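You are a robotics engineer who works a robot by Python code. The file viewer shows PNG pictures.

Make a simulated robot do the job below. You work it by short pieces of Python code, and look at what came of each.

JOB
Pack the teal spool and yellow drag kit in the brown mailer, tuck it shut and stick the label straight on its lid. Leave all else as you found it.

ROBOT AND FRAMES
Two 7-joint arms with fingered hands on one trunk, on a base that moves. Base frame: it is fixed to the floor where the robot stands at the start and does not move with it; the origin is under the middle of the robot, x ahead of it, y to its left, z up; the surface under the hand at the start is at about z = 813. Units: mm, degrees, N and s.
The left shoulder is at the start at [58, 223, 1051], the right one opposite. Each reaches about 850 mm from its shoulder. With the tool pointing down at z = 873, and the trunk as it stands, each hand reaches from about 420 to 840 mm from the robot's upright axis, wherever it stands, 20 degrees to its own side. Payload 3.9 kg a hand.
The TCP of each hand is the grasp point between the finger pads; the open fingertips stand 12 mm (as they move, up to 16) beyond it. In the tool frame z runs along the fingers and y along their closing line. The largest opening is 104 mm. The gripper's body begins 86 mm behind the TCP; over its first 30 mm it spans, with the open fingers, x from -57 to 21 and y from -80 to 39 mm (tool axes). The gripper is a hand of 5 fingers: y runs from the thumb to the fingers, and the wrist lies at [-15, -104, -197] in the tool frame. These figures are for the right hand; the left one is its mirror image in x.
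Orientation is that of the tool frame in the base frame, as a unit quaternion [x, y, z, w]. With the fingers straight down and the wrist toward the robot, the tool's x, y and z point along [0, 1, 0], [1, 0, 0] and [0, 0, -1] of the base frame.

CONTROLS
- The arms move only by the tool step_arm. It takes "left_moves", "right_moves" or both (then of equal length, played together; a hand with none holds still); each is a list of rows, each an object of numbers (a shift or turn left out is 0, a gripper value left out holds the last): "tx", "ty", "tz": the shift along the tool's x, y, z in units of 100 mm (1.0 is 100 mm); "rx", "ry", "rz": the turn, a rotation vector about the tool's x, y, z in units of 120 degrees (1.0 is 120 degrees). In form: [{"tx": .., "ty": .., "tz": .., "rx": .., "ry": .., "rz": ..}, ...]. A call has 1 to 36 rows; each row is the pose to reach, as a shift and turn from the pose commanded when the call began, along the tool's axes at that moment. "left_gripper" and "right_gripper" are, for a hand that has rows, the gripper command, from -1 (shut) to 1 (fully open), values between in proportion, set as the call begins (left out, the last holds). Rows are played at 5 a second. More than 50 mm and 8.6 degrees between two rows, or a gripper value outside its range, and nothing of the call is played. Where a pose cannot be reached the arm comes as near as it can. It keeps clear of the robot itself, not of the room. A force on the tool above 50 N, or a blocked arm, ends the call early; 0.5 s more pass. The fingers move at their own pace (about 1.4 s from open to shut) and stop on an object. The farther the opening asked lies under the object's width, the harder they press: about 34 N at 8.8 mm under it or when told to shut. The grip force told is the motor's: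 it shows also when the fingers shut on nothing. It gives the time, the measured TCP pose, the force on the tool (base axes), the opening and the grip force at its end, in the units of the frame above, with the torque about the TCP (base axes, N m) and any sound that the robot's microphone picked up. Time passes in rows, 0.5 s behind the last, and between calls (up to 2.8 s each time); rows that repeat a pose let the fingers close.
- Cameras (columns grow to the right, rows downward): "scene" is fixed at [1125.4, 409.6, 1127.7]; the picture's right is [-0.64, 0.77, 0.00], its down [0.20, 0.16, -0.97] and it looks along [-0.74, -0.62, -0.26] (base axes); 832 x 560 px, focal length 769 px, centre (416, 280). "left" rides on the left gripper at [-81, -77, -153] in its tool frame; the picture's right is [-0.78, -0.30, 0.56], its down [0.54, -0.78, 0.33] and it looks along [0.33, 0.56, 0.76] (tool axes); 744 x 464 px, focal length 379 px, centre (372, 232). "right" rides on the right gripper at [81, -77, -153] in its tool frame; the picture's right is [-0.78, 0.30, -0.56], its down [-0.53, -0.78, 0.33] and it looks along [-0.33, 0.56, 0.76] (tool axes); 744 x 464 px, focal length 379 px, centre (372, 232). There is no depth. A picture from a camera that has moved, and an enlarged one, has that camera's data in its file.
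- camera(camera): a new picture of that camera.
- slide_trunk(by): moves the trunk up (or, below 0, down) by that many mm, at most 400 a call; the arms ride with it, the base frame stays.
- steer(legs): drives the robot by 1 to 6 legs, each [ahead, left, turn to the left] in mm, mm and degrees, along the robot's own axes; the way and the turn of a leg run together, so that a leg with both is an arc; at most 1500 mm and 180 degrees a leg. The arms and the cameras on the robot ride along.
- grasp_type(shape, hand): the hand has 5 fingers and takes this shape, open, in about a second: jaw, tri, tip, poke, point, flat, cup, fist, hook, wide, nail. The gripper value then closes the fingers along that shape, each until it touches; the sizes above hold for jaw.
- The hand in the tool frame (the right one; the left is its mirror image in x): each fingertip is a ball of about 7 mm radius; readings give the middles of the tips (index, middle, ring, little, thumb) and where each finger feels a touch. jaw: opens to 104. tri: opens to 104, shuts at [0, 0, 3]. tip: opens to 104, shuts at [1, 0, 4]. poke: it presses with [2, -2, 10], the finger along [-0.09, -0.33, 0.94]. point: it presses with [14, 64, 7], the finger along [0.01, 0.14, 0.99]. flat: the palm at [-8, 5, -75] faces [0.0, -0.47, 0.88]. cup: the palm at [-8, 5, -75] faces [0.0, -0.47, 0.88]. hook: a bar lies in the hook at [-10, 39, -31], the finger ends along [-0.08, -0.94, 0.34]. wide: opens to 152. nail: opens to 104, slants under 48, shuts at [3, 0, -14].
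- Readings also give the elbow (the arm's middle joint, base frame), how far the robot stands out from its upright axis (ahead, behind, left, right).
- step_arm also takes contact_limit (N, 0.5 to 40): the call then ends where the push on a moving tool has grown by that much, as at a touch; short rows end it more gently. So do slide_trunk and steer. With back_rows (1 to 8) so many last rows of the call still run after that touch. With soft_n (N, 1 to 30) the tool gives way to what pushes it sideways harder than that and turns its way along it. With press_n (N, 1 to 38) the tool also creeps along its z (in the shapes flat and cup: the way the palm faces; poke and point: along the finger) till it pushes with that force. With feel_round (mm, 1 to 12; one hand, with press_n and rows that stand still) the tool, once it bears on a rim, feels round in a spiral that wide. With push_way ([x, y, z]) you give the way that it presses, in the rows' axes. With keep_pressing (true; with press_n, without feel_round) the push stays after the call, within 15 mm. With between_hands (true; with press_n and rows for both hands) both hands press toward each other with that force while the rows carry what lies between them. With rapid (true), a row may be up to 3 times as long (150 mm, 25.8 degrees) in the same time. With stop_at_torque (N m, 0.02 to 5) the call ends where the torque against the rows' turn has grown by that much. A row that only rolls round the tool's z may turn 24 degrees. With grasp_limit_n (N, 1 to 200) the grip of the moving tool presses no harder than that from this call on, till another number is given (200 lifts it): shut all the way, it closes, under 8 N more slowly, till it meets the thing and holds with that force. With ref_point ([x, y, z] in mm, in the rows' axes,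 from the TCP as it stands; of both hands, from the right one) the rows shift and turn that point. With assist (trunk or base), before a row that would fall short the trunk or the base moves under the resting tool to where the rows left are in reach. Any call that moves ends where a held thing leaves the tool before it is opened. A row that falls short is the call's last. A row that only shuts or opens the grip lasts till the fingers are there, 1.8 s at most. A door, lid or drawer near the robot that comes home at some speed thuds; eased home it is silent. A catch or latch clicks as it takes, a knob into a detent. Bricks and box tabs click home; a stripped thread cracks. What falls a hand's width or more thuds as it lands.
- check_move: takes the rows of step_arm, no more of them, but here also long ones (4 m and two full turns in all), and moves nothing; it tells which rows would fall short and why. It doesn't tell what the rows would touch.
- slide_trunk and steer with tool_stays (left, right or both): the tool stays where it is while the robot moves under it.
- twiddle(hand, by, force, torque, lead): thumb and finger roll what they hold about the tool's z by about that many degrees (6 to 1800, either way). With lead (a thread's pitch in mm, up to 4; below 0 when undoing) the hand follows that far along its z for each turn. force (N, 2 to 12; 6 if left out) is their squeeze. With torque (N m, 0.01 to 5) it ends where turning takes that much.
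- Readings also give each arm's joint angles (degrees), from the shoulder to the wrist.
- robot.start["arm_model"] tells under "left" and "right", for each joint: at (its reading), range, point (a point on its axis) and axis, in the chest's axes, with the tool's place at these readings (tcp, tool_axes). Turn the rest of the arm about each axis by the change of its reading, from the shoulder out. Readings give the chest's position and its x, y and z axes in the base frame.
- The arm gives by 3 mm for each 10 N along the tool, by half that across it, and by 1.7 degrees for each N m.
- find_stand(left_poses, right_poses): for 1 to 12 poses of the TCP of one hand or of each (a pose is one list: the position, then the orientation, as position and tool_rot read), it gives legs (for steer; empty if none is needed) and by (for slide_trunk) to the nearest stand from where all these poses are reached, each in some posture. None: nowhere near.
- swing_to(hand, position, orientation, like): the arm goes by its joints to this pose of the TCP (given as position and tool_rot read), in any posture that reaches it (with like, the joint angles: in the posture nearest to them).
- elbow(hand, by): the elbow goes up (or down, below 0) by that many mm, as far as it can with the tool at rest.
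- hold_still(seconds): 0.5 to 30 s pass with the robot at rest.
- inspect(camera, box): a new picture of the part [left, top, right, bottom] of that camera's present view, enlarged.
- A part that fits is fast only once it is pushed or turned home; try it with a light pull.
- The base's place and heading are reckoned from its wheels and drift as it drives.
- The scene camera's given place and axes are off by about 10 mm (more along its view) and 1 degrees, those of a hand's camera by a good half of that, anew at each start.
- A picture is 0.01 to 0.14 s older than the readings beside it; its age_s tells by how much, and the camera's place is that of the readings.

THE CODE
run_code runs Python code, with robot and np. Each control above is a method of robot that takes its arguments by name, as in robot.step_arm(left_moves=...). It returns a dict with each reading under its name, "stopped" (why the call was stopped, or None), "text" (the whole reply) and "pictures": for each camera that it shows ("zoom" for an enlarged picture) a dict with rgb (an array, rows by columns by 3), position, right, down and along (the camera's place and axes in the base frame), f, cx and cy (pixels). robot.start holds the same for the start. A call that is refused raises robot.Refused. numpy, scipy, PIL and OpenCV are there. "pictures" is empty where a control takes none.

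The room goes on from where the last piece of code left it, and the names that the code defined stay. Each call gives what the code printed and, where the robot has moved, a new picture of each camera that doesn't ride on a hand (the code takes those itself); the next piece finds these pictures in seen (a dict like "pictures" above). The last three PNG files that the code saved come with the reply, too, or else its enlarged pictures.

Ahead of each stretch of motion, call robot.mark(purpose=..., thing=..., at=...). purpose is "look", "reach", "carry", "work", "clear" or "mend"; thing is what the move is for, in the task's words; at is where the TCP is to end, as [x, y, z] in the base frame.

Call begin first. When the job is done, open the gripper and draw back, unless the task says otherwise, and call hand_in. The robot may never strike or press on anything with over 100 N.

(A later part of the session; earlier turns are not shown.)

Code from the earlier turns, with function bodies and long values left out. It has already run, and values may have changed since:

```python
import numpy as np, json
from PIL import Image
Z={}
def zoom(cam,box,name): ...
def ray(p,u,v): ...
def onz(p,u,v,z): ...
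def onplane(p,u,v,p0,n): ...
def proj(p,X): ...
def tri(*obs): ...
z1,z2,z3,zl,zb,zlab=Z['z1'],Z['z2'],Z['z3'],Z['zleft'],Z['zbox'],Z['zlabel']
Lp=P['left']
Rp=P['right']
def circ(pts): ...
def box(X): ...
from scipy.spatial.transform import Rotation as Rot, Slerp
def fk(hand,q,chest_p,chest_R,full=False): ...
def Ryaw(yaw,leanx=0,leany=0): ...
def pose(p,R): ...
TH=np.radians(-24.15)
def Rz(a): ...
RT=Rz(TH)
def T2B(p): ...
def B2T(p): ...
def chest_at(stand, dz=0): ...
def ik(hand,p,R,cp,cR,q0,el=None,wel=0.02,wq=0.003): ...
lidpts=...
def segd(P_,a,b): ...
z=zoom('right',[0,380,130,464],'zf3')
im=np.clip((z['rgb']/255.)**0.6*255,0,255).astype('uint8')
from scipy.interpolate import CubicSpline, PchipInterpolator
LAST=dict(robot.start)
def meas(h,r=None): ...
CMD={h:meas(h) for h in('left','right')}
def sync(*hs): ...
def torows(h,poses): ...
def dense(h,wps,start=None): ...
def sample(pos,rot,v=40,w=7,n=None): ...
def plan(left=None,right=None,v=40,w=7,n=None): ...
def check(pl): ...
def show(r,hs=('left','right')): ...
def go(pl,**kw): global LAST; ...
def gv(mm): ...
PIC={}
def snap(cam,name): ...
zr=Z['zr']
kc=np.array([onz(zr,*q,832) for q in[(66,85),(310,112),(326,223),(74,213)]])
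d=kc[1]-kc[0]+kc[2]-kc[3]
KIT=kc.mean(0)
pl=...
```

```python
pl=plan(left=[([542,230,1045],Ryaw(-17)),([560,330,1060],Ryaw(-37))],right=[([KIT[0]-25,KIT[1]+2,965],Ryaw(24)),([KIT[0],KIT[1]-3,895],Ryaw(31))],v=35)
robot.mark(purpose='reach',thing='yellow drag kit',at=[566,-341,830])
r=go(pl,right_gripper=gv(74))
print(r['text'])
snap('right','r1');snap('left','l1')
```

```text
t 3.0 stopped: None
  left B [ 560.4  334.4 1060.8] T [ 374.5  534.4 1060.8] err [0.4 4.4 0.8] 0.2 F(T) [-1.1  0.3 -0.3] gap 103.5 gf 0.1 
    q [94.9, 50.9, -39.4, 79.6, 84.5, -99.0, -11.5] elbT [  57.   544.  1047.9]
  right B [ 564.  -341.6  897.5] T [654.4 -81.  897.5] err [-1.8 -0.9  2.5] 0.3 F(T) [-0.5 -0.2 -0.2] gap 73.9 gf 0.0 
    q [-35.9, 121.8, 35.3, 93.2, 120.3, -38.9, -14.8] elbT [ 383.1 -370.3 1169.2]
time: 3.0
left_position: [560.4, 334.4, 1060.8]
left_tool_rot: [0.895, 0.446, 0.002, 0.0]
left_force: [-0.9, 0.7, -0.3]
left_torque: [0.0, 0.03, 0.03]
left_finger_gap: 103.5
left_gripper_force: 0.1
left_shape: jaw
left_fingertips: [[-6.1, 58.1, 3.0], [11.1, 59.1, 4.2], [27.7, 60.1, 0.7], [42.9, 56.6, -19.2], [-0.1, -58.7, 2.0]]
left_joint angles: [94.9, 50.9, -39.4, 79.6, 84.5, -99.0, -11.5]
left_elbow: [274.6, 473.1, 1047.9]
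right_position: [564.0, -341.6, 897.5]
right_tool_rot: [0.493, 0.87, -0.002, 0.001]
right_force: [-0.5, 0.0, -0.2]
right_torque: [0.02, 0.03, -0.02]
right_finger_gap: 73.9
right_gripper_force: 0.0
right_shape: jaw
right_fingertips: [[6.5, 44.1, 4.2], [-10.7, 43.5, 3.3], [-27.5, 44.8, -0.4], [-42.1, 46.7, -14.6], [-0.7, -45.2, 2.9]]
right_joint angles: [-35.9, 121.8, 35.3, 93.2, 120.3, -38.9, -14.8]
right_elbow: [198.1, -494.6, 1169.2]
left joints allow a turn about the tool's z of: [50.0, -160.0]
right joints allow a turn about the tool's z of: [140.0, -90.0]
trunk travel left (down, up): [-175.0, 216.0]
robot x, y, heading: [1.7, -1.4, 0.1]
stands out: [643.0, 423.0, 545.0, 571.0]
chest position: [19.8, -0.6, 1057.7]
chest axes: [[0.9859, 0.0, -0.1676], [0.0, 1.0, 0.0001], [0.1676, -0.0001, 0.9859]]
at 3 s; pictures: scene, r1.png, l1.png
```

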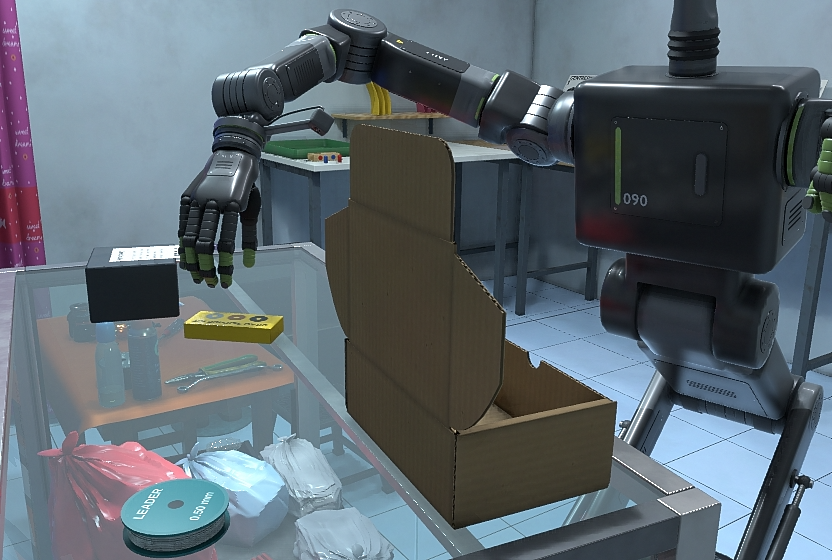

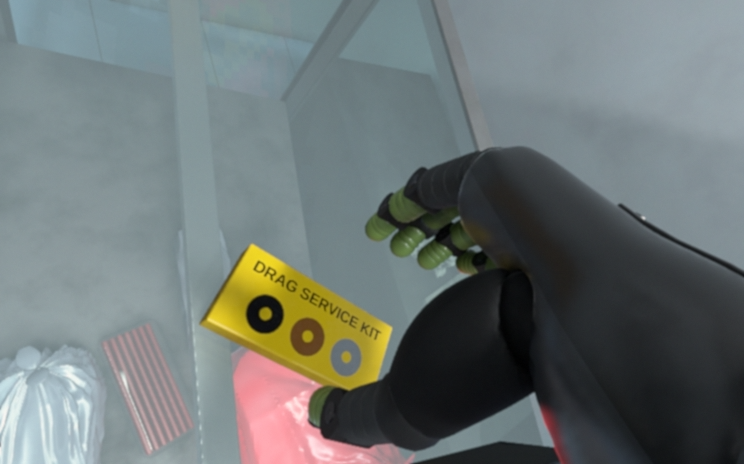

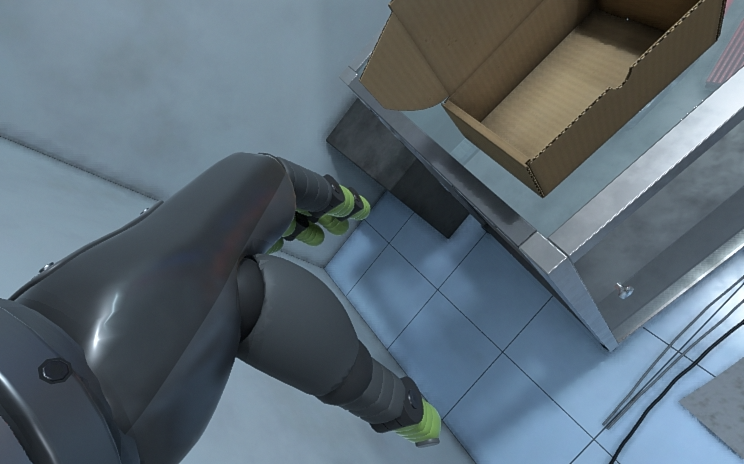

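```python
l1,r1=PIC['l1'],PIC['r1']
print('wall',[B2T(onz(l1,*q,0)).round() for q in[(325,268),(385,340),(480,462),(388,190)]],'leg foot',B2T(onz(l1,612,350,0)),'mat',B2T(onz(l1,682,402,0)))
print('table corner',B2T(onz(l1,548,273,813)),B2T(onz(l1,342,78,813)))
a=zoom('right',[180,220,420,410],'r1z');b=zoom('left',[340,0,744,250],'l1z');c=zoom('scene',[160,170,310,360],'s1z')
```

```text
wall [array([1311., 1069.,    0.]), array([863., 998.,   0.]), array([388., 938.,   0.]), array([1365.,  631.,    0.])] leg foot [406.7 457.2   0. ] mat [239.6 430.8   0. ]
table corner [408.1 457.7 813. ] [908.4 456.1 813. ]
r1z (464, 744, 3) {'position': array([ 457.2, -309.3, 1051.4]), 'right': array([ 0.7, -0.5,  0.6]), 'down': array([-0.4, -0.9, -0.3]), 'along': array([ 0.6, -0. , -0.8]), 'f': 925.5, 'cx': 547.8, 'cy': 29.3, 'age_s': 0.028}
l1z (464, 744, 3) {'position': array([ 451. ,  316.5, 1212.9]), 'right': array([-0.7, -0.4, -0.6]), 'down': array([-0.3,  0.9, -0.3]), 'along': array([ 0.6, -0.1, -0.8]), 'f': 697.9, 'cx': 58.9, 'cy': 427.2, 'age_s': 0.023}
s1z (560, 832, 3) {'position': array([1125.4,  409.6, 1127.7]), 'right': array([-0.6,  0.8,  0. ]), 'down': array([ 0.2,  0.2, -1. ]), 'along': array([-0.7, -0.6, -0.3]), 'f': 2267.4, 'cx': 949.5, 'cy': 324.2, 'age_s': 0.024}
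at 3 s; pictures: r1z.png, l1z.png, s1z.png
```

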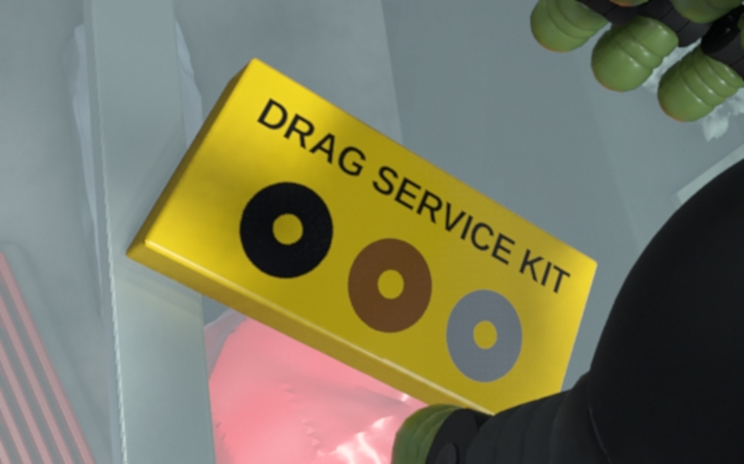

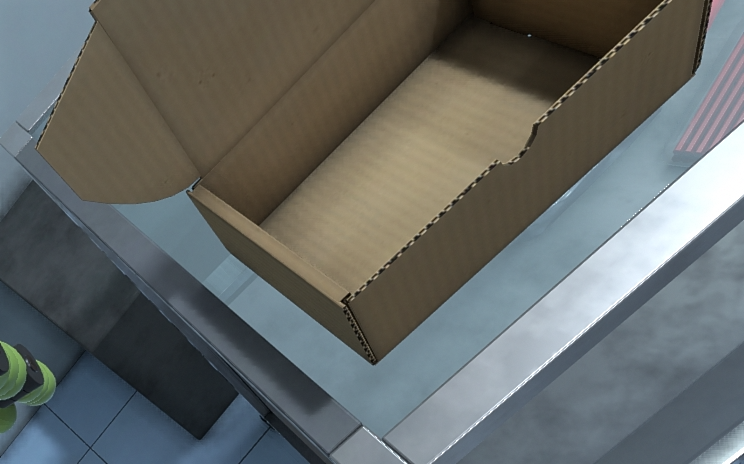

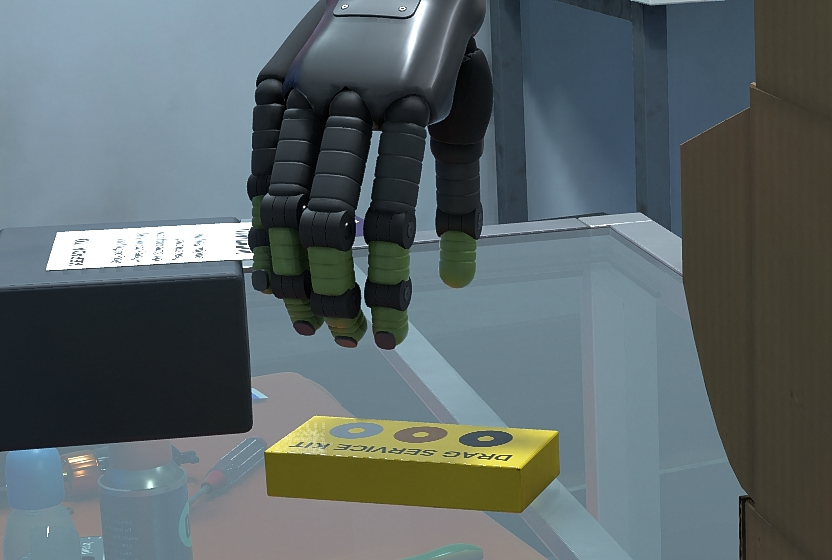

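```python
a,b=Z['r1z'],Z['l1z']
for qa,qb in [((66,85),(254,58)),((310,112),(596,263)),((74,213),(146,243)),((206,176),(391,284))]:
    print(tri((zr,*qa),(a,*qb)),onz(a,*qb,832))
for n,qa,qb in [('BL',(158,186),(188,192)),('FL',(149,413),(342,300)),('notch',(362,402),(519,159)),('floorBL',(221,233),(260,226))]:
    X,e=tri((zl,*qa),(b,*qb));print(n,B2T(X),e)
for n,qa,qb in [('wt',(147,305),(36,148)),('wm',(227,368),(80,201)),('wr',(228,208),(96,22))]:
    X,e=tri((z3,*qa),(b,*qb));print(n,B2T(X),e)
print('bottom FL, FR',B2T(onz(b,374,363,813)),B2T(onz(b,696,73,813)))
p,R=meas('right')
for f in LAST['right_fingertips']: X=p+R@np.array(f);print(proj(Z['s1z'],X),proj(r1,X))
```

```text
(array([ 558.8, -278.2,  829.1]), [1.8, 1.8]) [ 555.9 -279.7  832. ]
(array([ 624.1, -378.7,  820.5]), [2.4, 2.4]) [ 613.9 -376.7  832. ]
(array([ 514.6, -304.5,  829.4]), [2.1, 2.1]) [ 512.6 -306.1  832. ]
(array([ 558.5, -344.1,  831. ]), [2.4, 2.4]) [ 556.5 -345.7  832. ]
BL [612.3 403.1 879.6] [0.0, 0.0]
FL [473.6 401.3 885.1] [1.1, 1.1]
notch [473.4 296.  869.7] [0.7, 0.7]
floorBL [594.3 383.1 830.4] [2.9, 2.9]
wt [613.  453.7 985.3] [0.2, 0.2]
wm [612.3 455.7 938.8] [0.3, 0.3]
wr [ 612.3  391.9 1008.1] [0.6, 0.6]
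bottom FL, FR [471.8 403.4 813. ] [469.9 191.  813. ]
[403.3 334.9] [382.6 231.3]
[362.6 330.4] [406.2 247.8]
[320.7 320.4] [432.3 259.2]
[281.4 285.5] [468.5 262.7]
[466.7 277.8] [338.8 399.4]
at 3 s; pictures: none, as the robot has not moved
```

```python
sync()
Rk=Ryaw(31)
robot.mark(purpose='reach',thing='yellow drag kit',at=[564,-341,828])
go(plan(right=[([564,-341,828],Rk)],v=30))
r=go({'right':[CMD['right']]},right_gripper=-1,grasp_limit_n=14)
print(r['right_fingertips']);snap('right','r2')
```

```text
t 4.2 stopped: None
  right B [ 565.7 -339.   827.4] T [654.9 -77.9 827.4] err [ 1.7  2.  -0.6] 0.2 F(T) [-0.8 -0.  -0.3] gap 73.9 gf 0.0 
    q [-45.0, 122.0, 34.5, 93.4, 118.3, -29.3, -15.7] elbT [ 398.3 -362.3 1141.7]
t 5.8 stopped: None
  right B [ 565.6 -339.   827.8] T [654.8 -77.9 827.8] err [ 1.6  2.  -0.2] 0.2 F(T) [-0.4  0.4  0.4] gap 45.3 gf 13.6 
    q [-45.0, 122.0, 34.5, 93.4, 118.3, -29.3, -15.7] elbT [ 398.3 -362.3 1141.7]
  > left_mean force: [0.05, -0.04, -0.07]
  > right_mean force: [-0.05, -0.03, 0.05]
  > right_touch: [[5.3, 23.8, 3.9], [-10.6, 23.2, 3.5], [-27.2, 22.8, -0.1], -, [0.3, -26.7, 2.9]]
[[5.9, 28.2, 4.3], [-10.0, 28.9, 4.3], [-26.6, 29.2, 0.0], [-42.6, 24.2, -11.9], [0.3, -33.4, 2.6]]
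at 6 s; pictures: scene, r2.png
```

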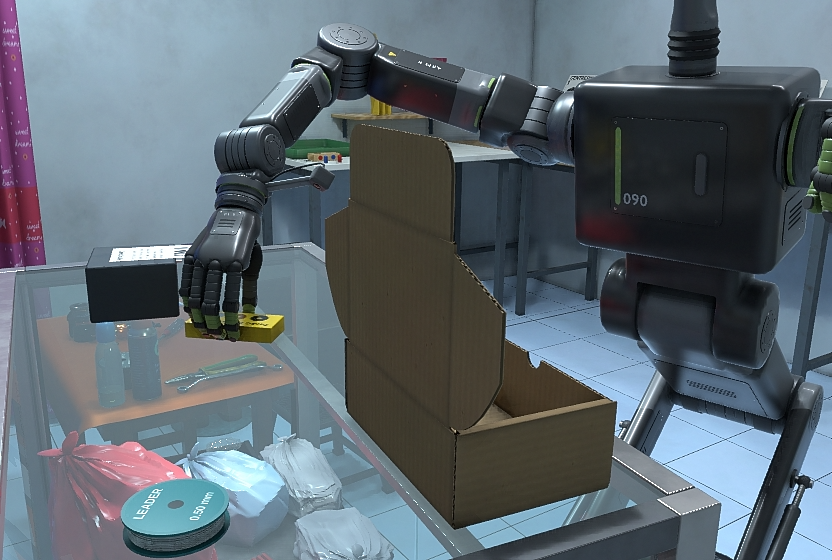

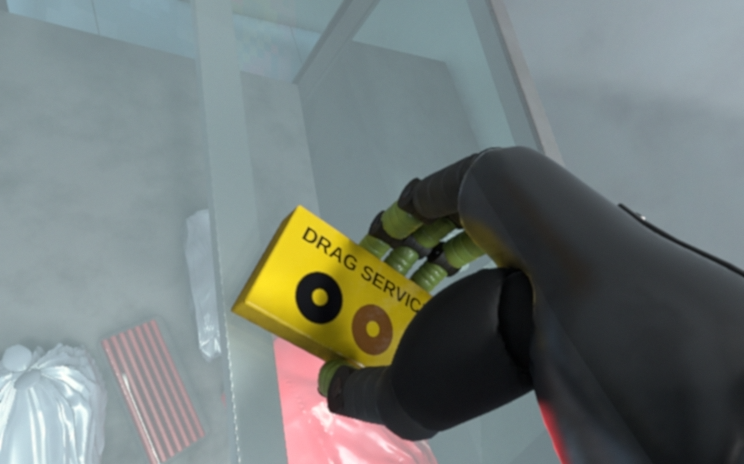

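```python
def TP(u_,v_,z_): return T2B([u_,v_,z_])
def TR(yaw,lx=0,ly=0): return RT@Ryaw(yaw,lx,ly)
CMD['right']=((CMD['right'][0]+meas('right')[0])/2,Rk)
pl=plan(right=[(TP(640,-70,890),TR(50)),(TP(548,40,950),TR(18)),(TP(532,190,950),TR(2)),(TP(546,294,915),TR(0))],v=40)
check(pl)
robot.mark(purpose='carry',thing='yellow drag kit',at=TP(548,294,831).tolist())
go(pl);snap('right','r3')
```

```text
15 rows: right hand would fall short: row 10, 11, 12, 13, 14, 15 (row 10: joint 2 at its end (1 is at the shoulder); short by 27.0 mm and 3.0 degrees; another posture of the arm reaches the last pose; with assist the robot looks for a place from which the rows are in reach)
right fingertips at the last pose, as now bent (base frame): [[647.0, 38.0, 911.0], [640.0, 23.0, 911.0], [634.0, 8.0, 915.0], [623.0, -5.0, 927.0], [588.0, 58.0, 912.0]]
t 9.4 stopped: None
  right B [ 534.2 -114.3  948.3] T [534.2 114.3 948.3] err [ -84.3 -159.2   33.3] 7.7 F(T) [ 0.6  0.2 -0.4] gap 42.2 gf 13.7 
    q [-65.6, 146.4, 90.2, 108.5, 67.3, -94.1, 89.1] elbT [ 463.1 -219.2 1119.2]
  > right_touch: [[5.7, 24.6, 4.2], [-10.3, 23.2, 4.0], [-27.3, 22.6, 0.9], -, [-0.1, -26.8, 2.8]]
  > right hand out of reach, approached as far as the arm can: row 10 (row 10: joint 1, 2 at its end (1 is at the shoulder); short by 25.0 mm and 3.0 degrees)
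at 9 s; pictures: scene, r3.png
```

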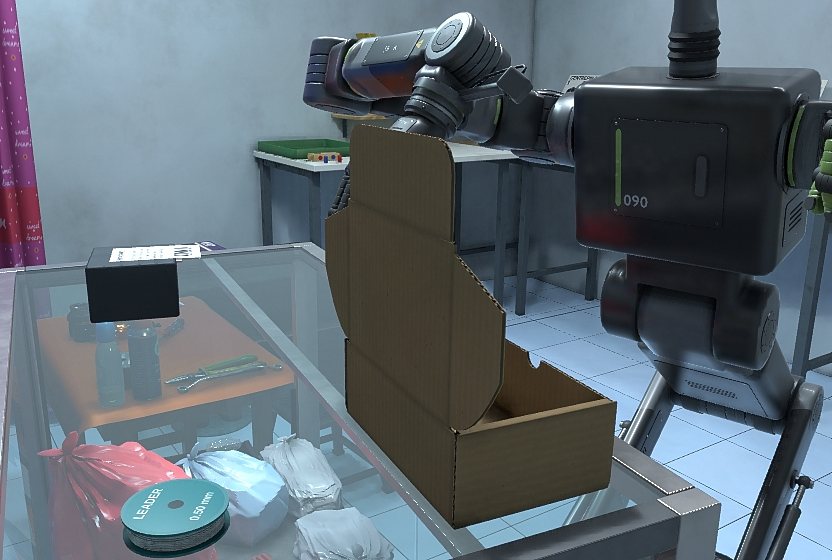

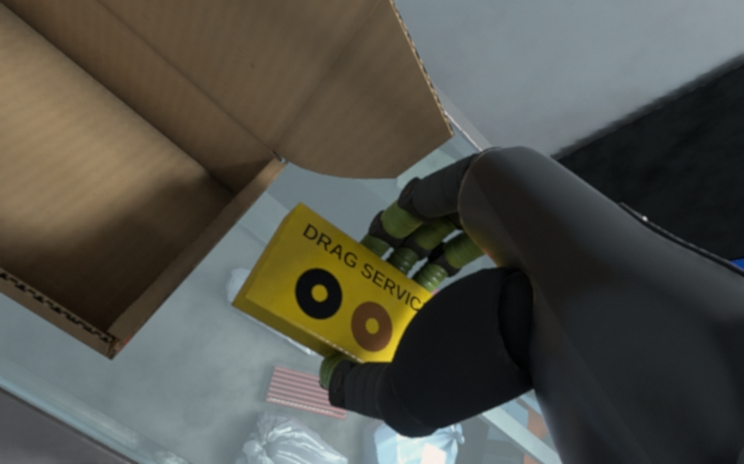

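```python
sync('right')
r3=PIC['r3']
def Rzy(z,y):
    z=np.array(z,float);z/=np.linalg.norm(z);y=np.array(y,float);y-=z*(y@z);y/=np.linalg.norm(y);return np.c_[np.cross(y,z),y,z]
def rad(a): return np.radians(a)
def Rlab(yaw,tilt): return Rzy([np.cos(rad(yaw))*np.cos(rad(tilt)),np.sin(rad(yaw))*np.cos(rad(tilt)),-np.sin(rad(tilt))],[0,0,1])
tests={'kit':([548,294,831],Ryaw(0)),'kit_up':([540,294,930],Ryaw(0)),
 'wing0':([611,158,965],Rzy([0,1,0],[1,0,0])),'wing50':([583,170,965],Rz(rad(-50))@Rzy([0,1,0],[1,0,0])),'wing120':([550,240,965],Rz(rad(-45))@Rzy([0,1,0],[1,0,0])),
 'lid':([520,250,900],Ryaw(20)),'label':([700,-190,885],Rlab(-12,30)),'stick':([500,294,915],Rlab(0,35)),'stick2':([545,245,915],Rlab(90,35))}
for stand in [(0,294,0),(40,294,0)]:
  cp,cR=chest_at(stand)
  print(stand)
  for n,(p,R) in tests.items():
    o=[]
    for q0 in ([-45,125,50,90,100,-60,30],[60,45,-30,90,60,-60,0]):
        q,e,er,pts=ik('right',T2B(p),RT@R,cp,cR,np.array(q0,float));o.append(f'{e:.0f}/{er:.0f} {q.round().astype(int).tolist()}')
    print('  ',n,o)
zoom('right',[0,0,480,380],'r3z')
```

```text
(0, 294, 0)
   kit ['70/8 [-65, 146, 70, 113, 57, -61, 90]', '0/0 [72, 13, -61, 99, 29, -100, 63]']
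   kit_up ['56/8 [-65, 146, 85, 112, 66, -74, 82]', '0/0 [92, 15, -67, 99, 48, -102, 70]']
   wing0 ['0/0 [-62, 132, 43, 90, 70, 38, 119]', '0/0 [44, 28, -10, 90, 95, -50, 39]']
   wing50 ['5/2 [-65, 138, 48, 124, 163, 80, 33]', '0/0 [22, -18, 0, 125, -1, -47, 73]']
   wing120 ['13/3 [-65, 146, 48, 128, 163, 84, 34]', '0/0 [16, -21, -10, 128, -7, -47, 76]']
   lid ['5/1 [-65, 146, 80, 111, 68, -65, 64]', '0/0 [82, 27, -59, 110, 51, -93, 49]']
   label ['0/0 [-65, 124, 33, 81, -38, -53, 157]', '0/0 [36, 27, 10, 81, 30, -15, -9]']
   stick ['73/10 [-65, 146, 59, 137, -4, -91, 115]', '0/0 [33, 6, -55, 126, -49, -76, 48]']
   stick2 ['63/23 [-65, 131, 73, 101, 163, -32, -74]', '0/0 [54, 23, -24, 77, 121, -73, -68]']
(40, 294, 0)
   kit ['62/8 [-65, 146, 70, 119, 57, -65, 95]', '0/0 [73, 15, -65, 108, 31, -104, 70]']
   kit_up ['50/7 [-65, 146, 87, 118, 66, -78, 87]', '0/0 [92, 16, -67, 108, 50, -107, 76]']
   wing0 ['0/0 [-61, 126, 44, 100, 71, 34, 112]', '0/0 [37, 30, -8, 100, 94, -49, 44]']
   wing50 ['4/1 [-65, 137, 48, 132, 163, 86, 31]', '0/0 [16, -22, 0, 132, 1, -49, 67]']
   wing120 ['13/3 [-65, 146, 47, 135, 163, 91, 33]', '0/0 [9, -22, -13, 135, -8, -47, 74]']
   lid ['0/0 [-62, 146, 79, 118, 68, -67, 72]', '0/0 [81, 29, -60, 118, 52, -96, 55]']
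   label ['0/0 [-65, 115, 38, 90, -42, -53, 149]', '0/0 [28, 29, 12, 90, 24, -17, 1]']
   stick ['77/11 [-65, 146, 59, 143, -5, -96, 115]', '0/0 [31, 6, -60, 132, -54, -80, 47]']
   stick2 ['57/22 [-65, 127, 73, 108, 163, -29, -74]', '0/0 [48, 28, -24, 89, 122, -69, -65]']
r3z (464, 744, 3) {'position': array([ 484. ,  -14.6, 1103.2]), 'right': array([ 0.1, -0.8,  0.6]), 'down': array([-0.9, -0.3, -0.3]), 'along': array([ 0.4, -0.5, -0.8]), 'f': 462.8, 'cx': 454.2, 'cy': 283.3, 'age_s': 0.021}
at 9 s; pictures: r3z.png
```

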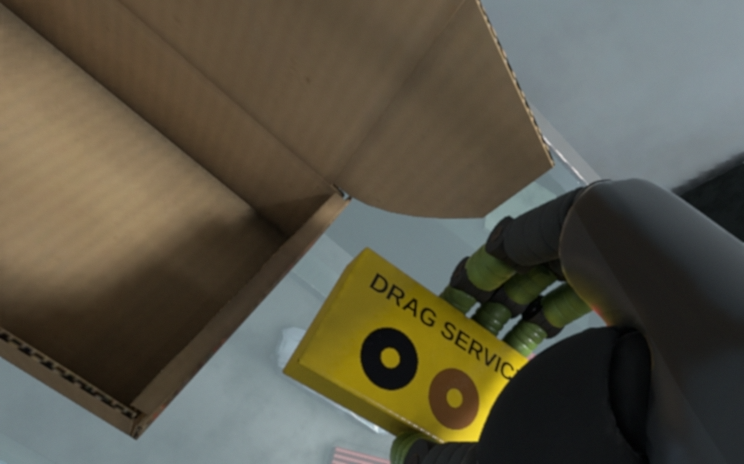

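```python
def chest_now(): return np.array(LAST['chest position']),np.array(LAST['chest axes']).T
cp,cR=chest_now();qa=np.array(LAST['right_joint angles'])
def handpts(h,p,R):
    s=1 if h=='right' else -1
    L=np.array([[0,0,0],[56,25,0],[56,-25,0],[-56,25,0],[-56,-25,0],[0,50,0],[-50,50,-30],[81,-77,-153],[-15,-104,-197],[-15,0,-110]],float);L[:,0]*=s
    return p+L@R.T
for name,(p,R) in {'same':(TP(500,114,990),TR(8)),'front':(TP(480,200,1000),TR(10)),'right':(TP(520,-50,1000),TR(24))}.items():
  for q0 in ([100,40,-60,100,60,-100,70],[60,60,-30,100,90,-80,40],[120,60,-90,100,80,-100,80]):
    q,e,er,pts=ik('right',p,R,cp,cR,np.array(q0,float))
    path=[fk('right',qa+(q-qa)*s,cp,cR) for s in np.linspace(0,1,9)]
    cl=min(np.linalg.norm(B2T(x)-lidpts,axis=1).min() for pp,RR in path for x in handpts('right',pp,RR))
    print(name,round(e),q.round().astype(int).tolist(),'clear',round(cl),[B2T(x[0]).round().astype(int).tolist() for x in path[1:-1:1]],'tilt',[round(np.degrees(np.arccos(-x[1][2,2]))) for x in path])
```

```text
same 0 [104, 29, -68, 111, 62, -113, 86] clear 32 [[617, -47, 1016], [631, -206, 1047], [609, -308, 1013], [592, -314, 942], [590, -230, 891], [582, -98, 893], [549, 28, 937]] tilt [0, 12, 13, 6, 11, 21, 25, 18, 0]
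same 0 [102, 29, -66, 111, 61, -114, 85] clear 32 [[617, -47, 1016], [631, -207, 1047], [609, -309, 1013], [591, -317, 942], [589, -234, 890], [583, -103, 891], [550, 25, 935]] tilt [0, 12, 13, 6, 10, 21, 25, 18, 0]
same 0 [121, 32, -89, 111, 74, -98, 92] clear 32 [[616, -45, 1017], [631, -203, 1046], [612, -295, 1008], [599, -282, 940], [596, -181, 902], [577, -47, 914], [534, 62, 953]] tilt [0, 11, 11, 7, 18, 28, 31, 21, 0]
front 0 [109, 16, -75, 98, 64, -109, 88] clear 28 [[627, -62, 1019], [641, -234, 1042], [618, -331, 989], [607, -309, 903], [611, -187, 858], [596, -24, 880], [544, 115, 942]] tilt [0, 11, 10, 8, 20, 32, 34, 23, 0]
front 0 [108, 15, -73, 98, 62, -110, 87] clear 29 [[628, -62, 1019], [641, -235, 1043], [618, -333, 989], [607, -313, 903], [610, -192, 856], [596, -29, 877], [546, 112, 939]] tilt [0, 11, 10, 7, 19, 31, 34, 23, 0]
front 0 [121, 17, -89, 98, 74, -97, 92] clear 32 [[626, -60, 1019], [640, -229, 1040], [621, -315, 985], [614, -277, 905], [614, -141, 874], [586, 20, 905], [526, 142, 958]] tilt [0, 10, 9, 12, 26, 38, 39, 25, 0]
right 0 [96, 63, -54, 124, 75, -98, 55] clear 32 [[594, -6, 1012], [613, -132, 1059], [599, -232, 1066], [578, -282, 1036], [565, -270, 995], [558, -209, 972], [545, -126, 976]] tilt [0, 13, 18, 15, 7, 2, 8, 8, 0]
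right 0 [84, 57, -38, 124, 70, -107, 52] clear 32 [[594, -8, 1012], [612, -133, 1057], [598, -234, 1063], [576, -285, 1034], [562, -277, 993], [556, -219, 968], [545, -135, 972]] tilt [0, 13, 17, 15, 8, 1, 7, 7, 0]
right 0 [122, 67, -85, 124, 81, -86, 57] clear 32 [[597, -11, 1016], [615, -145, 1066], [598, -250, 1068], [577, -291, 1029], [567, -263, 986], [560, -189, 968], [543, -106, 977]] tilt [0, 14, 19, 14, 5, 7, 12, 10, 0]
at 9 s; pictures: none, as the robot has not moved
```

```python
pa=meas('right')[0]
for tp in [(500,-60,1020),(500,-100,1020),(500,-130,1010),(480,-100,1000),(470,-60,1000),(450,-30,1000)]:
  for q0 in ([100,70,-60,125,75,-90,50],[90,80,-45,125,75,-90,50]):
    p=TP(*tp);R=TR(22)
    q,e,er,pts=ik('right',p,R,cp,cR,np.array(q0,float))
    path=np.array([fk('right',qa+(q-qa)*s,cp,cR)[0] for s in np.linspace(0,1,21)])
    dev=max(segd(x[None],pa,p) for x in path)
    print(tp,round(e),q.round().astype(int).tolist(),'dev',round(dev),'minz',path[3:,2].min().round())
```

```text
(500, -60, 1020) 0 [105, 65, -59, 127, 80, -100, 59] dev 230 minz 988.0
(500, -60, 1020) 0 [97, 63, -50, 127, 78, -104, 58] dev 229 minz 987.0
(500, -100, 1020) 0 [104, 73, -57, 128, 83, -97, 53] dev 191 minz 1000.0
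(500, -100, 1020) 0 [95, 71, -46, 128, 81, -101, 53] dev 186 minz 1001.0
(500, -130, 1010) 0 [102, 81, -57, 129, 84, -93, 49] dev 165 minz 1001.0
(500, -130, 1010) 0 [91, 79, -45, 129, 83, -96, 48] dev 156 minz 1003.0
(480, -100, 1000) 0 [102, 76, -58, 133, 83, -96, 57] dev 189 minz 989.0
(480, -100, 1000) 0 [92, 74, -46, 133, 82, -99, 56] dev 182 minz 990.0
(470, -60, 1000) 0 [104, 67, -59, 134, 81, -100, 64] dev 226 minz 979.0
(470, -60, 1000) 0 [96, 65, -50, 134, 79, -104, 64] dev 224 minz 978.0
(450, -30, 1000) 0 [106, 60, -61, 135, 81, -103, 72] dev 256 minz 972.0
(450, -30, 1000) 0 [100, 58, -53, 135, 79, -107, 71] dev 256 minz 969.0
at 9 s; pictures: none, as the robot has not moved
```

```python
def ok(r): return 'every row is in reach' in r['text']
def run(pl,**kw):
    r=robot.check_move(**{h+'_moves':torows(h,ps) for h,ps in pl.items()})
    if not ok(r): print('NOT RUN:',r['text']);return None
    return go(pl,**kw)
p=TP(500,-110,1015);R=TR(22)
robot.mark(purpose='mend',thing='yellow drag kit',at=p.tolist())
try:
    r=robot.swing_to(hand='right',position=p.tolist(),orientation=Rot.from_matrix(R).as_quat().tolist(),like=[98,73,-50,128,82,-99,52]);LAST=r;CMD['right']=(p,R);show(r,['right'])
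    pl=plan(right=[(TP(515,100,965),TR(10)),(TP(535,230,940),TR(2)),(TP(546,294,910),TR(0))],v=40);check(pl)
except robot.Refused as e: print('refused',e)
z=Z['r3z']
print('BR',B2T(onz(z,349,199,881)),'FR',B2T(onz(z,136,422,881)),'FR bottom',B2T(onz(z,136,438,813)),tri((z,349,199),(zl,597,55))[1],B2T(tri((z,349,199),(zl,597,55))[0]),B2T(tri((z,136,422),(zl,689,378))[0]))
```

```text
t 15.9 stopped: None
  right B [ 411.5 -304.3 1014.4] T [ 500.  -109.3 1014.4] err [ 0.3  0.6 -0.6] 0.4 F(T) [-0.3  0.4 -0.1] gap 41.6 gf 14.1 
    q [92.5, 73.2, -44.9, 128.3, 81.9, -100.0, 51.3] elbT [ 369.8 -418.8 1053.4]
  > right_touch: [[6.6, 23.8, 4.3], [-11.3, 23.9, 3.7], [-27.7, 22.5, 0.0], -, [-0.2, -25.1, 2.0]]
13 rows: every row is in reach
right fingertips at the last pose, as now bent (base frame): [[646.0, 38.0, 906.0], [640.0, 23.0, 906.0], [633.0, 8.0, 910.0], [623.0, -4.0, 922.0], [590.0, 58.0, 907.0]]
BR [615.8 191.8 881. ] FR [466.7 194.6 881. ] FR bottom [466.7 192.5 813. ] [0.4, 0.4] [580.2 190.4 927.5] [461.7 192.  934.9]
at 16 s; pictures: scene
```

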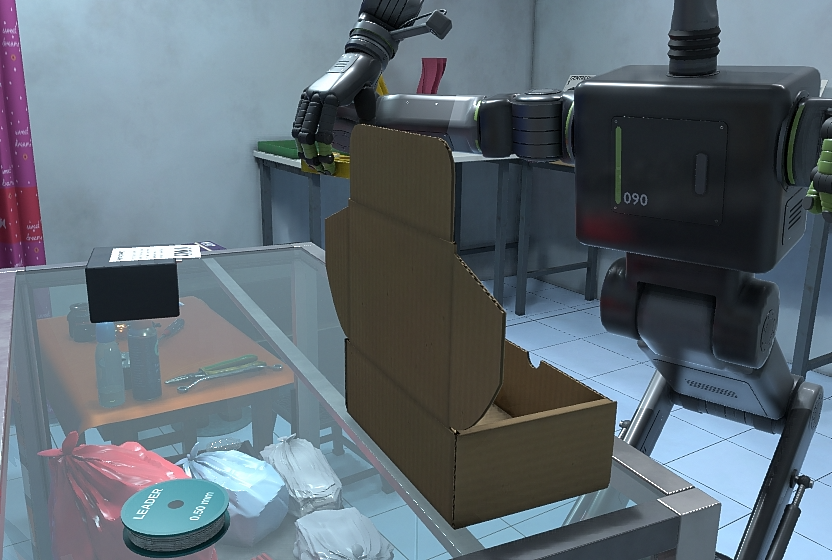

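```python
robot.mark(purpose='carry',thing='yellow drag kit',at=TP(546,294,831).tolist())
run(pl);snap('right','r4');zoom('scene',[400,150,680,540],'s4')
```

```text
t 18.8 stopped: None
  right B [618.5  45.6 910.1] T [545.7 294.7 910.1] err [0.  0.7 0.1] 0.3 F(T) [-0.3  0.3 -0.2] gap 42.0 gf 14.1 
    q [103.7, -0.5, -85.2, 67.3, 54.9, -95.9, 88.1] elbT [ 432.   -26.9 1075.9]
  > right_touch: [[6.7, 24.1, 4.1], [-10.5, 24.3, 4.5], [-27.4, 23.3, -0.9], -, [0.2, -24.8, 2.9]]
s4 (560, 832, 3) {'position': array([1125.4,  409.6, 1127.7]), 'right': array([-0.6,  0.8,  0. ]), 'down': array([ 0.2,  0.2, -1. ]), 'along': array([-0.7, -0.6, -0.3]), 'f': 1104.6, 'cx': 237.9, 'cy': 186.7, 'age_s': 0.027}
at 19 s; pictures: scene, r4.png, s4.png
```

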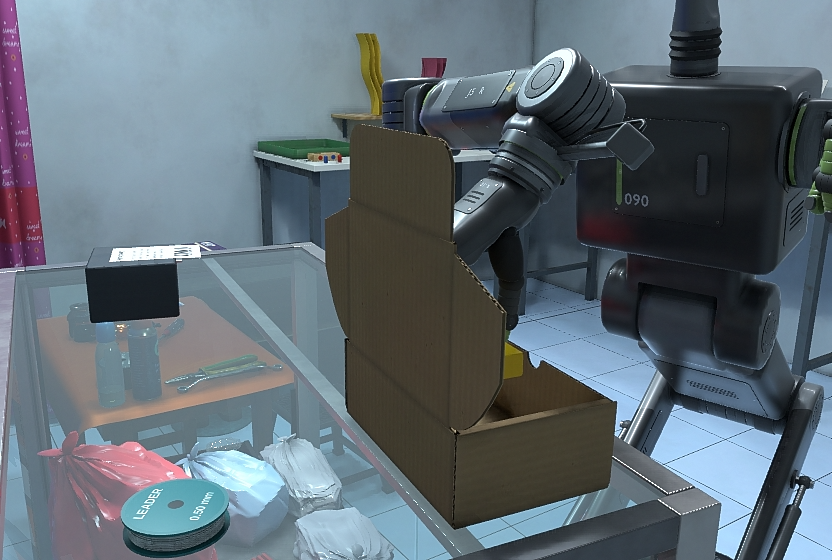

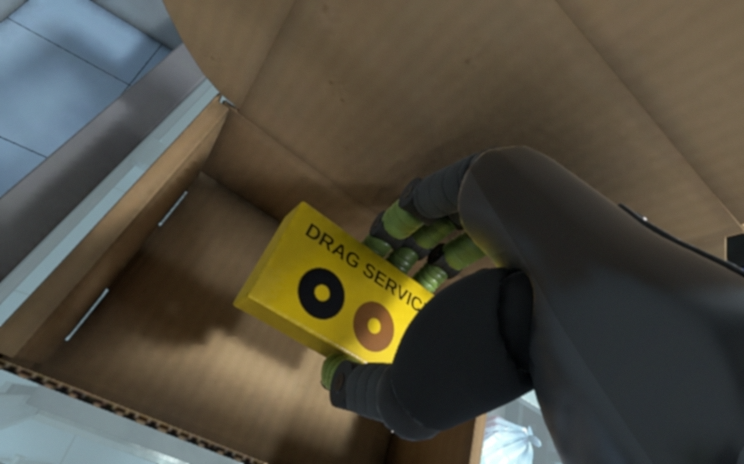

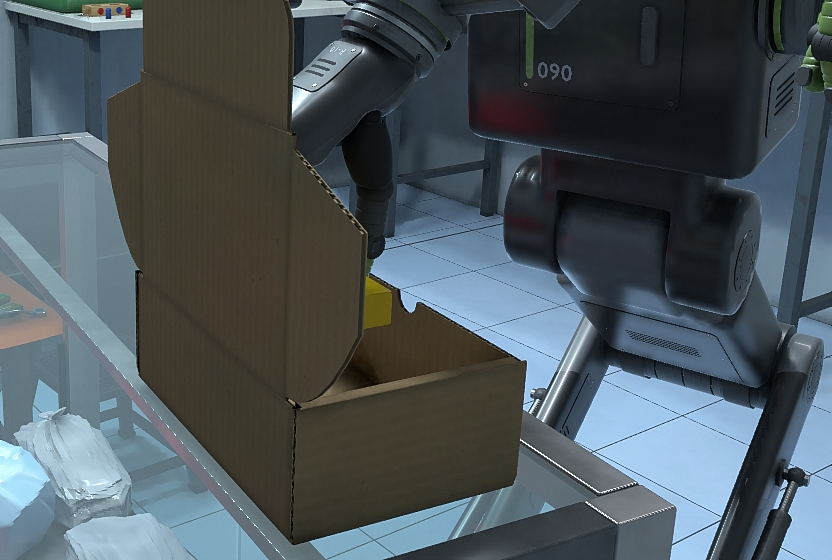

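```python
r4=PIC['r4']
print('BL in',B2T(onz(r4,229,108,883)),'front',B2T(onz(r4,10,364,883)),B2T(onz(r4,240,457,883)),'floorBL',B2T(onz(r4,202,173,816)),'right inner',B2T(onz(r4,474,440,883)))
run(plan(right=[(TP(548,295,840),TR(0))],v=30))
run(plan(right=[(TP(548,295,826),TR(0))],v=4),contact_limit=3)
```

```text
BL in [614.4 403.7 883. ] front [468.9 403.3 883. ] [467.7 315.2 883. ] floorBL [608.6 400.8 816. ] right inner [517.4 185.1 883. ]
t 20.0 stopped: None
  right B [620.3  44.3 840.3] T [547.9 294.2 840.3] err [-0.4 -0.7  0.3] 0.1 F(T) [-0.2 -0.1  0.5] gap 42.0 gf 14.2 
    q [97.4, -0.2, -89.2, 67.9, 50.7, -91.3, 92.0] elbT [ 434.7  -26.3 1040. ]
  > right_touch: [[5.8, 23.3, 4.6], [-10.8, 24.3, 4.2], [-28.5, 22.8, 0.3], -, [0.2, -26.1, 4.1]]
t 21.6 stopped: stopped in row 5 (right hand): the force on the tool changed by as much as was asked; the commanded pose now lies on the row's line, as far along as the tool got
  right B [622.1  44.8 829.2] T [549.3 295.4 829.2] err [0. 0. 0.] 0.0 F(T) [0.8 0.5 0.9] gap 42.5 gf 14.5 
    q [97.7, -0.4, -90.9, 67.6, 51.5, -90.1, 92.9] elbT [ 432.5  -26.1 1035.7]
  > right_touch: [[4.6, 23.6, 4.0], [-10.8, 23.2, 3.7], [-28.0, 22.5, -0.1], -, [0.0, -26.0, 2.5]]
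at 22 s; pictures: scene
```

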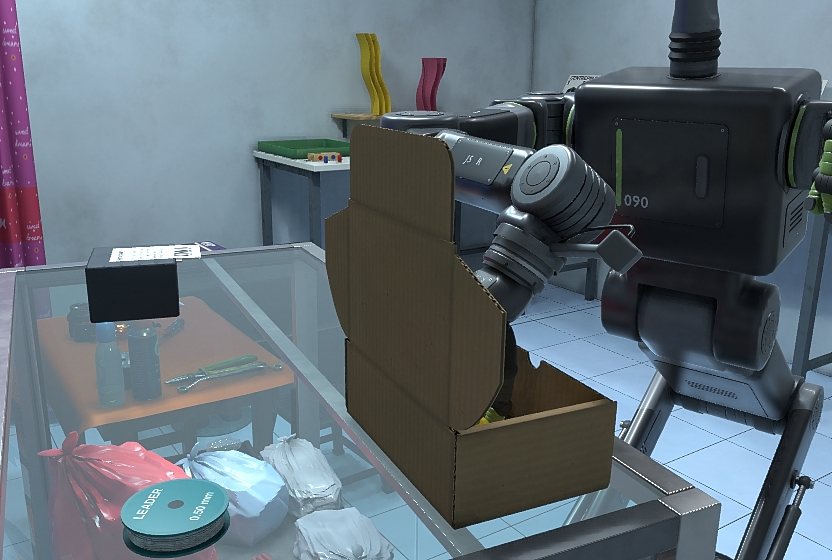

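```python
CMD['right']=(CMD['right'][0],TR(0))
robot.mark(purpose='clear',thing='yellow drag kit',at=TP(510,-70,1000).tolist())
go({'right':[CMD['right']]},right_gripper=gv(64))
p0=B2T(CMD['right'][0])
run(plan(right=[(TP(p0[0]-2,295,875),TR(0)),(TP(535,280,935),TR(0)),(TP(512,130,985),TR(-3)),(TP(510,-70,1000),TR(-7))],v=40))
snap('right','r5');snap('left','l5')
```

```text
t 23.1 stopped: None
  right B [621.9  44.8 828.7] T [549.1 295.3 828.7] err [-0.2  0.  -0.5] 0.1 F(T) [-0.3  0.2 -0.5] gap 64.7 gf 0.1 
    q [97.7, -0.3, -90.9, 67.7, 51.5, -90.1, 92.9] elbT [ 432.5  -26.1 1035.7]
  > left_mean force: [-0.26, 0.28, 0.0]
  > right_mean force: [0.03, 0.27, 0.55]
  > right_touch: [-, [-11.1, 67.0, -36.4], -, -, -]
t 26.4 stopped: None
  right B [ 435.3 -273.  1001.8] T [ 508.9  -71.  1001.8] err [-1.4 -0.5  1.8] 0.3 F(T) [-0.8  0.5  0.3] gap 64.5 gf 0.0 
    q [129.3, 61.3, -90.6, 127.3, 78.9, -104.4, 90.8] elbT [ 396.  -370.4 1132. ]
at 26 s; pictures: scene, r5.png, l5.png
```

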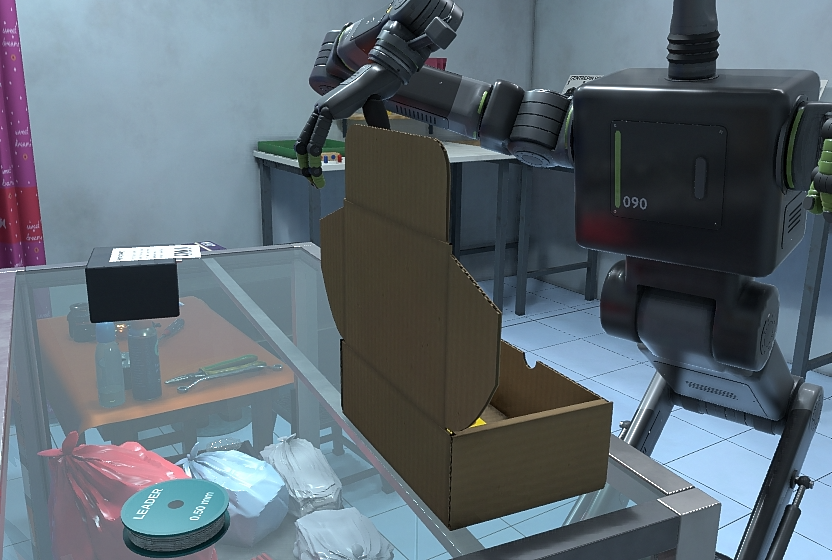

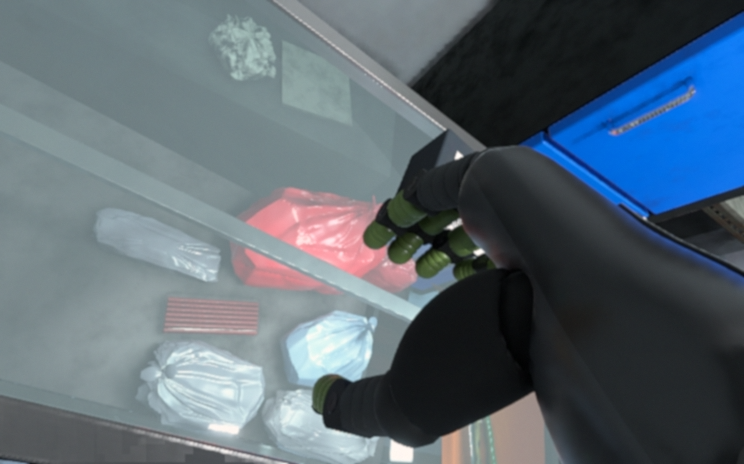

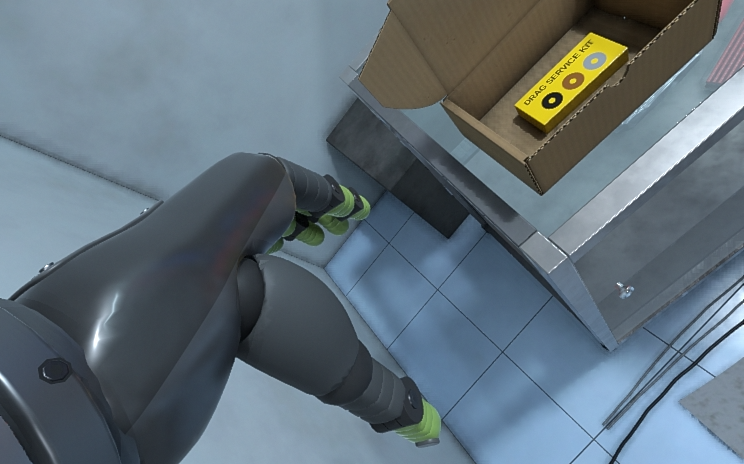

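```python
def stand_now():
    x,y,h=LAST['robot x, y, heading'];return np.r_[B2T([x,y,0])[:2],h-np.degrees(TH)]
def leg_to(st):
    x,y,h=LAST['robot x, y, heading'];D=Rz(-rad(h))@(T2B([st[0],st[1],0])-np.array([x,y,0]));th=rad(st[2]+np.degrees(TH)-h)
    W=Rz(-th/2)@D*((th/2)/np.sin(th/2) if abs(th)>1e-6 else 1);return [round(float(W[0]),1),round(float(W[1]),1),round(float(np.degrees(th)),1)]
leg=leg_to((95,385,-20));print(leg)
robot.mark(purpose='reach',thing='teal spool',at=[859,-37,828])
r=robot.steer(legs=[leg]);LAST=r;sync();show(r);print(stand_now(),r['stands out'])
snap('left','l6');snap('right','r6')
```

```text
[109.8, 391.5, -44.2]
t 29.0 stopped: None
  left B [ 871.6  156.7 1062.4] T [ 731.2  499.6 1062.4] err [0. 0. 0.] 0.0 F(T) [0.5 0.  0.2] gap 103.5 gf 0.0 
    q [96.7, 51.4, -41.2, 79.5, 85.7, -98.6, -11.2] elbT [ 508.7  728.8 1049.5]
  right B [ 355.6 -191.4 1002.4] T [ 402.8  -29.2 1002.4] err [0. 0. 0.] 0.0 F(T) [ 0.4 -0.1 -0.5] gap 64.5 gf 0.1 
    q [129.2, 61.3, -90.6, 127.2, 78.9, -104.4, 90.8] elbT [ 111.6 -161.5 1134.3]
[ 90.1 377.2 -20.1] [642.0, 425.0, 546.0, 565.0]
at 29 s; pictures: scene, l6.png, r6.png
```

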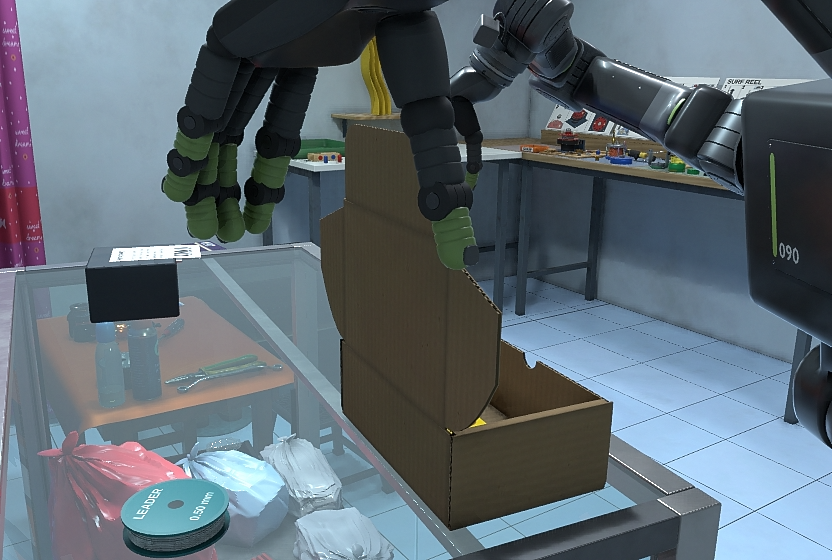

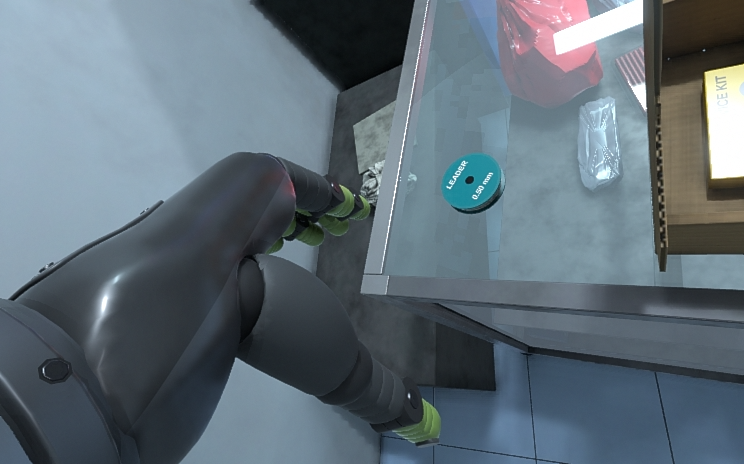

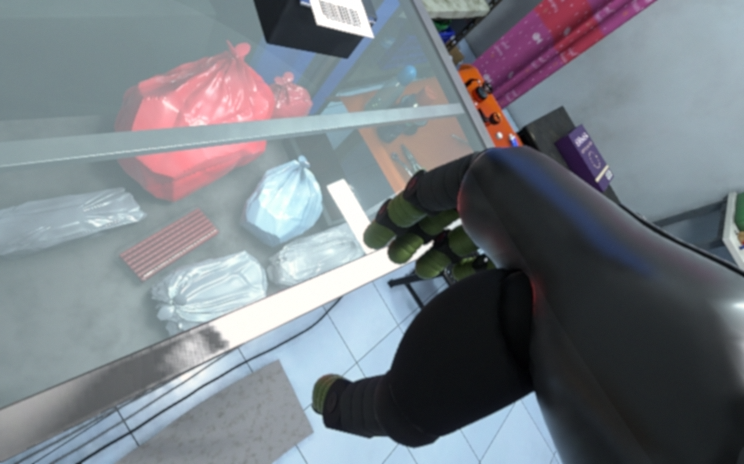

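```python
l6,r6=PIC['l6'],PIC['r6']
a=zoom('left',[420,135,530,225],'l6z');b=zoom('right',[240,0,400,100],'r6z')
print('spool',B2T(onz(l6,469.5,180,831.5)),'table corner',B2T(onz(l6,362,294,813)),'BL',B2T(onz(l6,661,252,882)))
pl=plan(left=[(TP(785,400,965),TR(-62)),(TP(800,318,885),TR(-65))],v=35);check(pl)
cp,cR=chest_now()
for z_ in (885,828):
  q,e,er,pts=ik('left',TP(800,318,z_),TR(-65),cp,cR,np.array(LAST['left_joint angles']));print(e,q,B2T(pts[3]),B2T(pts[5]),segd(lidpts+[4,0,0],B2T(pts[3]),B2T(pts[5])))
```

```text
l6z (464, 744, 3) {'position': array([ 779.4,  220.6, 1213.8]), 'right': array([-0.8,  0.2, -0.6]), 'down': array([ 0.4,  0.8, -0.3]), 'along': array([ 0.4, -0.5, -0.8]), 'f': 1953.9, 'cx': -159.0, 'cy': 500.1, 'age_s': 0.037}
r6z (464, 744, 3) {'position': array([ 414. ,  -97. , 1154.4]), 'right': array([-0.7, -0.5,  0.6]), 'down': array([-0.7,  0.6, -0.3]), 'along': array([-0.2, -0.6, -0.8]), 'f': 1758.5, 'cx': 613.3, 'cy': 1076.5, 'age_s': 0.042}
spool [786.  316.6 831.5] table corner [927.2 457.  813. ] BL [611.9 420.2 882. ]
10 rows: every row is in reach
left fingertips at the last pose, as now bent (base frame): [[855.0, -96.0, 881.0], [872.0, -96.0, 880.0], [889.0, -97.0, 884.0], [904.0, -94.0, 903.0], [860.0, 21.0, 882.0]]
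0.00013363305727055521 [ 85.9  27.8 -50.9  59.3  75.1 -75.7 -22. ] [545.  599.4 987.6] [ 769.4  419.1 1082.2] 87.40225981009368
0.0003295110615152466 [ 80.3  28.2 -51.7  59.6  74.3 -70.2 -23.8] [538.2 603.7 959.9] [ 769.4  419.1 1025.2] 70.80065355995313
at 29 s; pictures: scene, l6z.png, r6z.png
```

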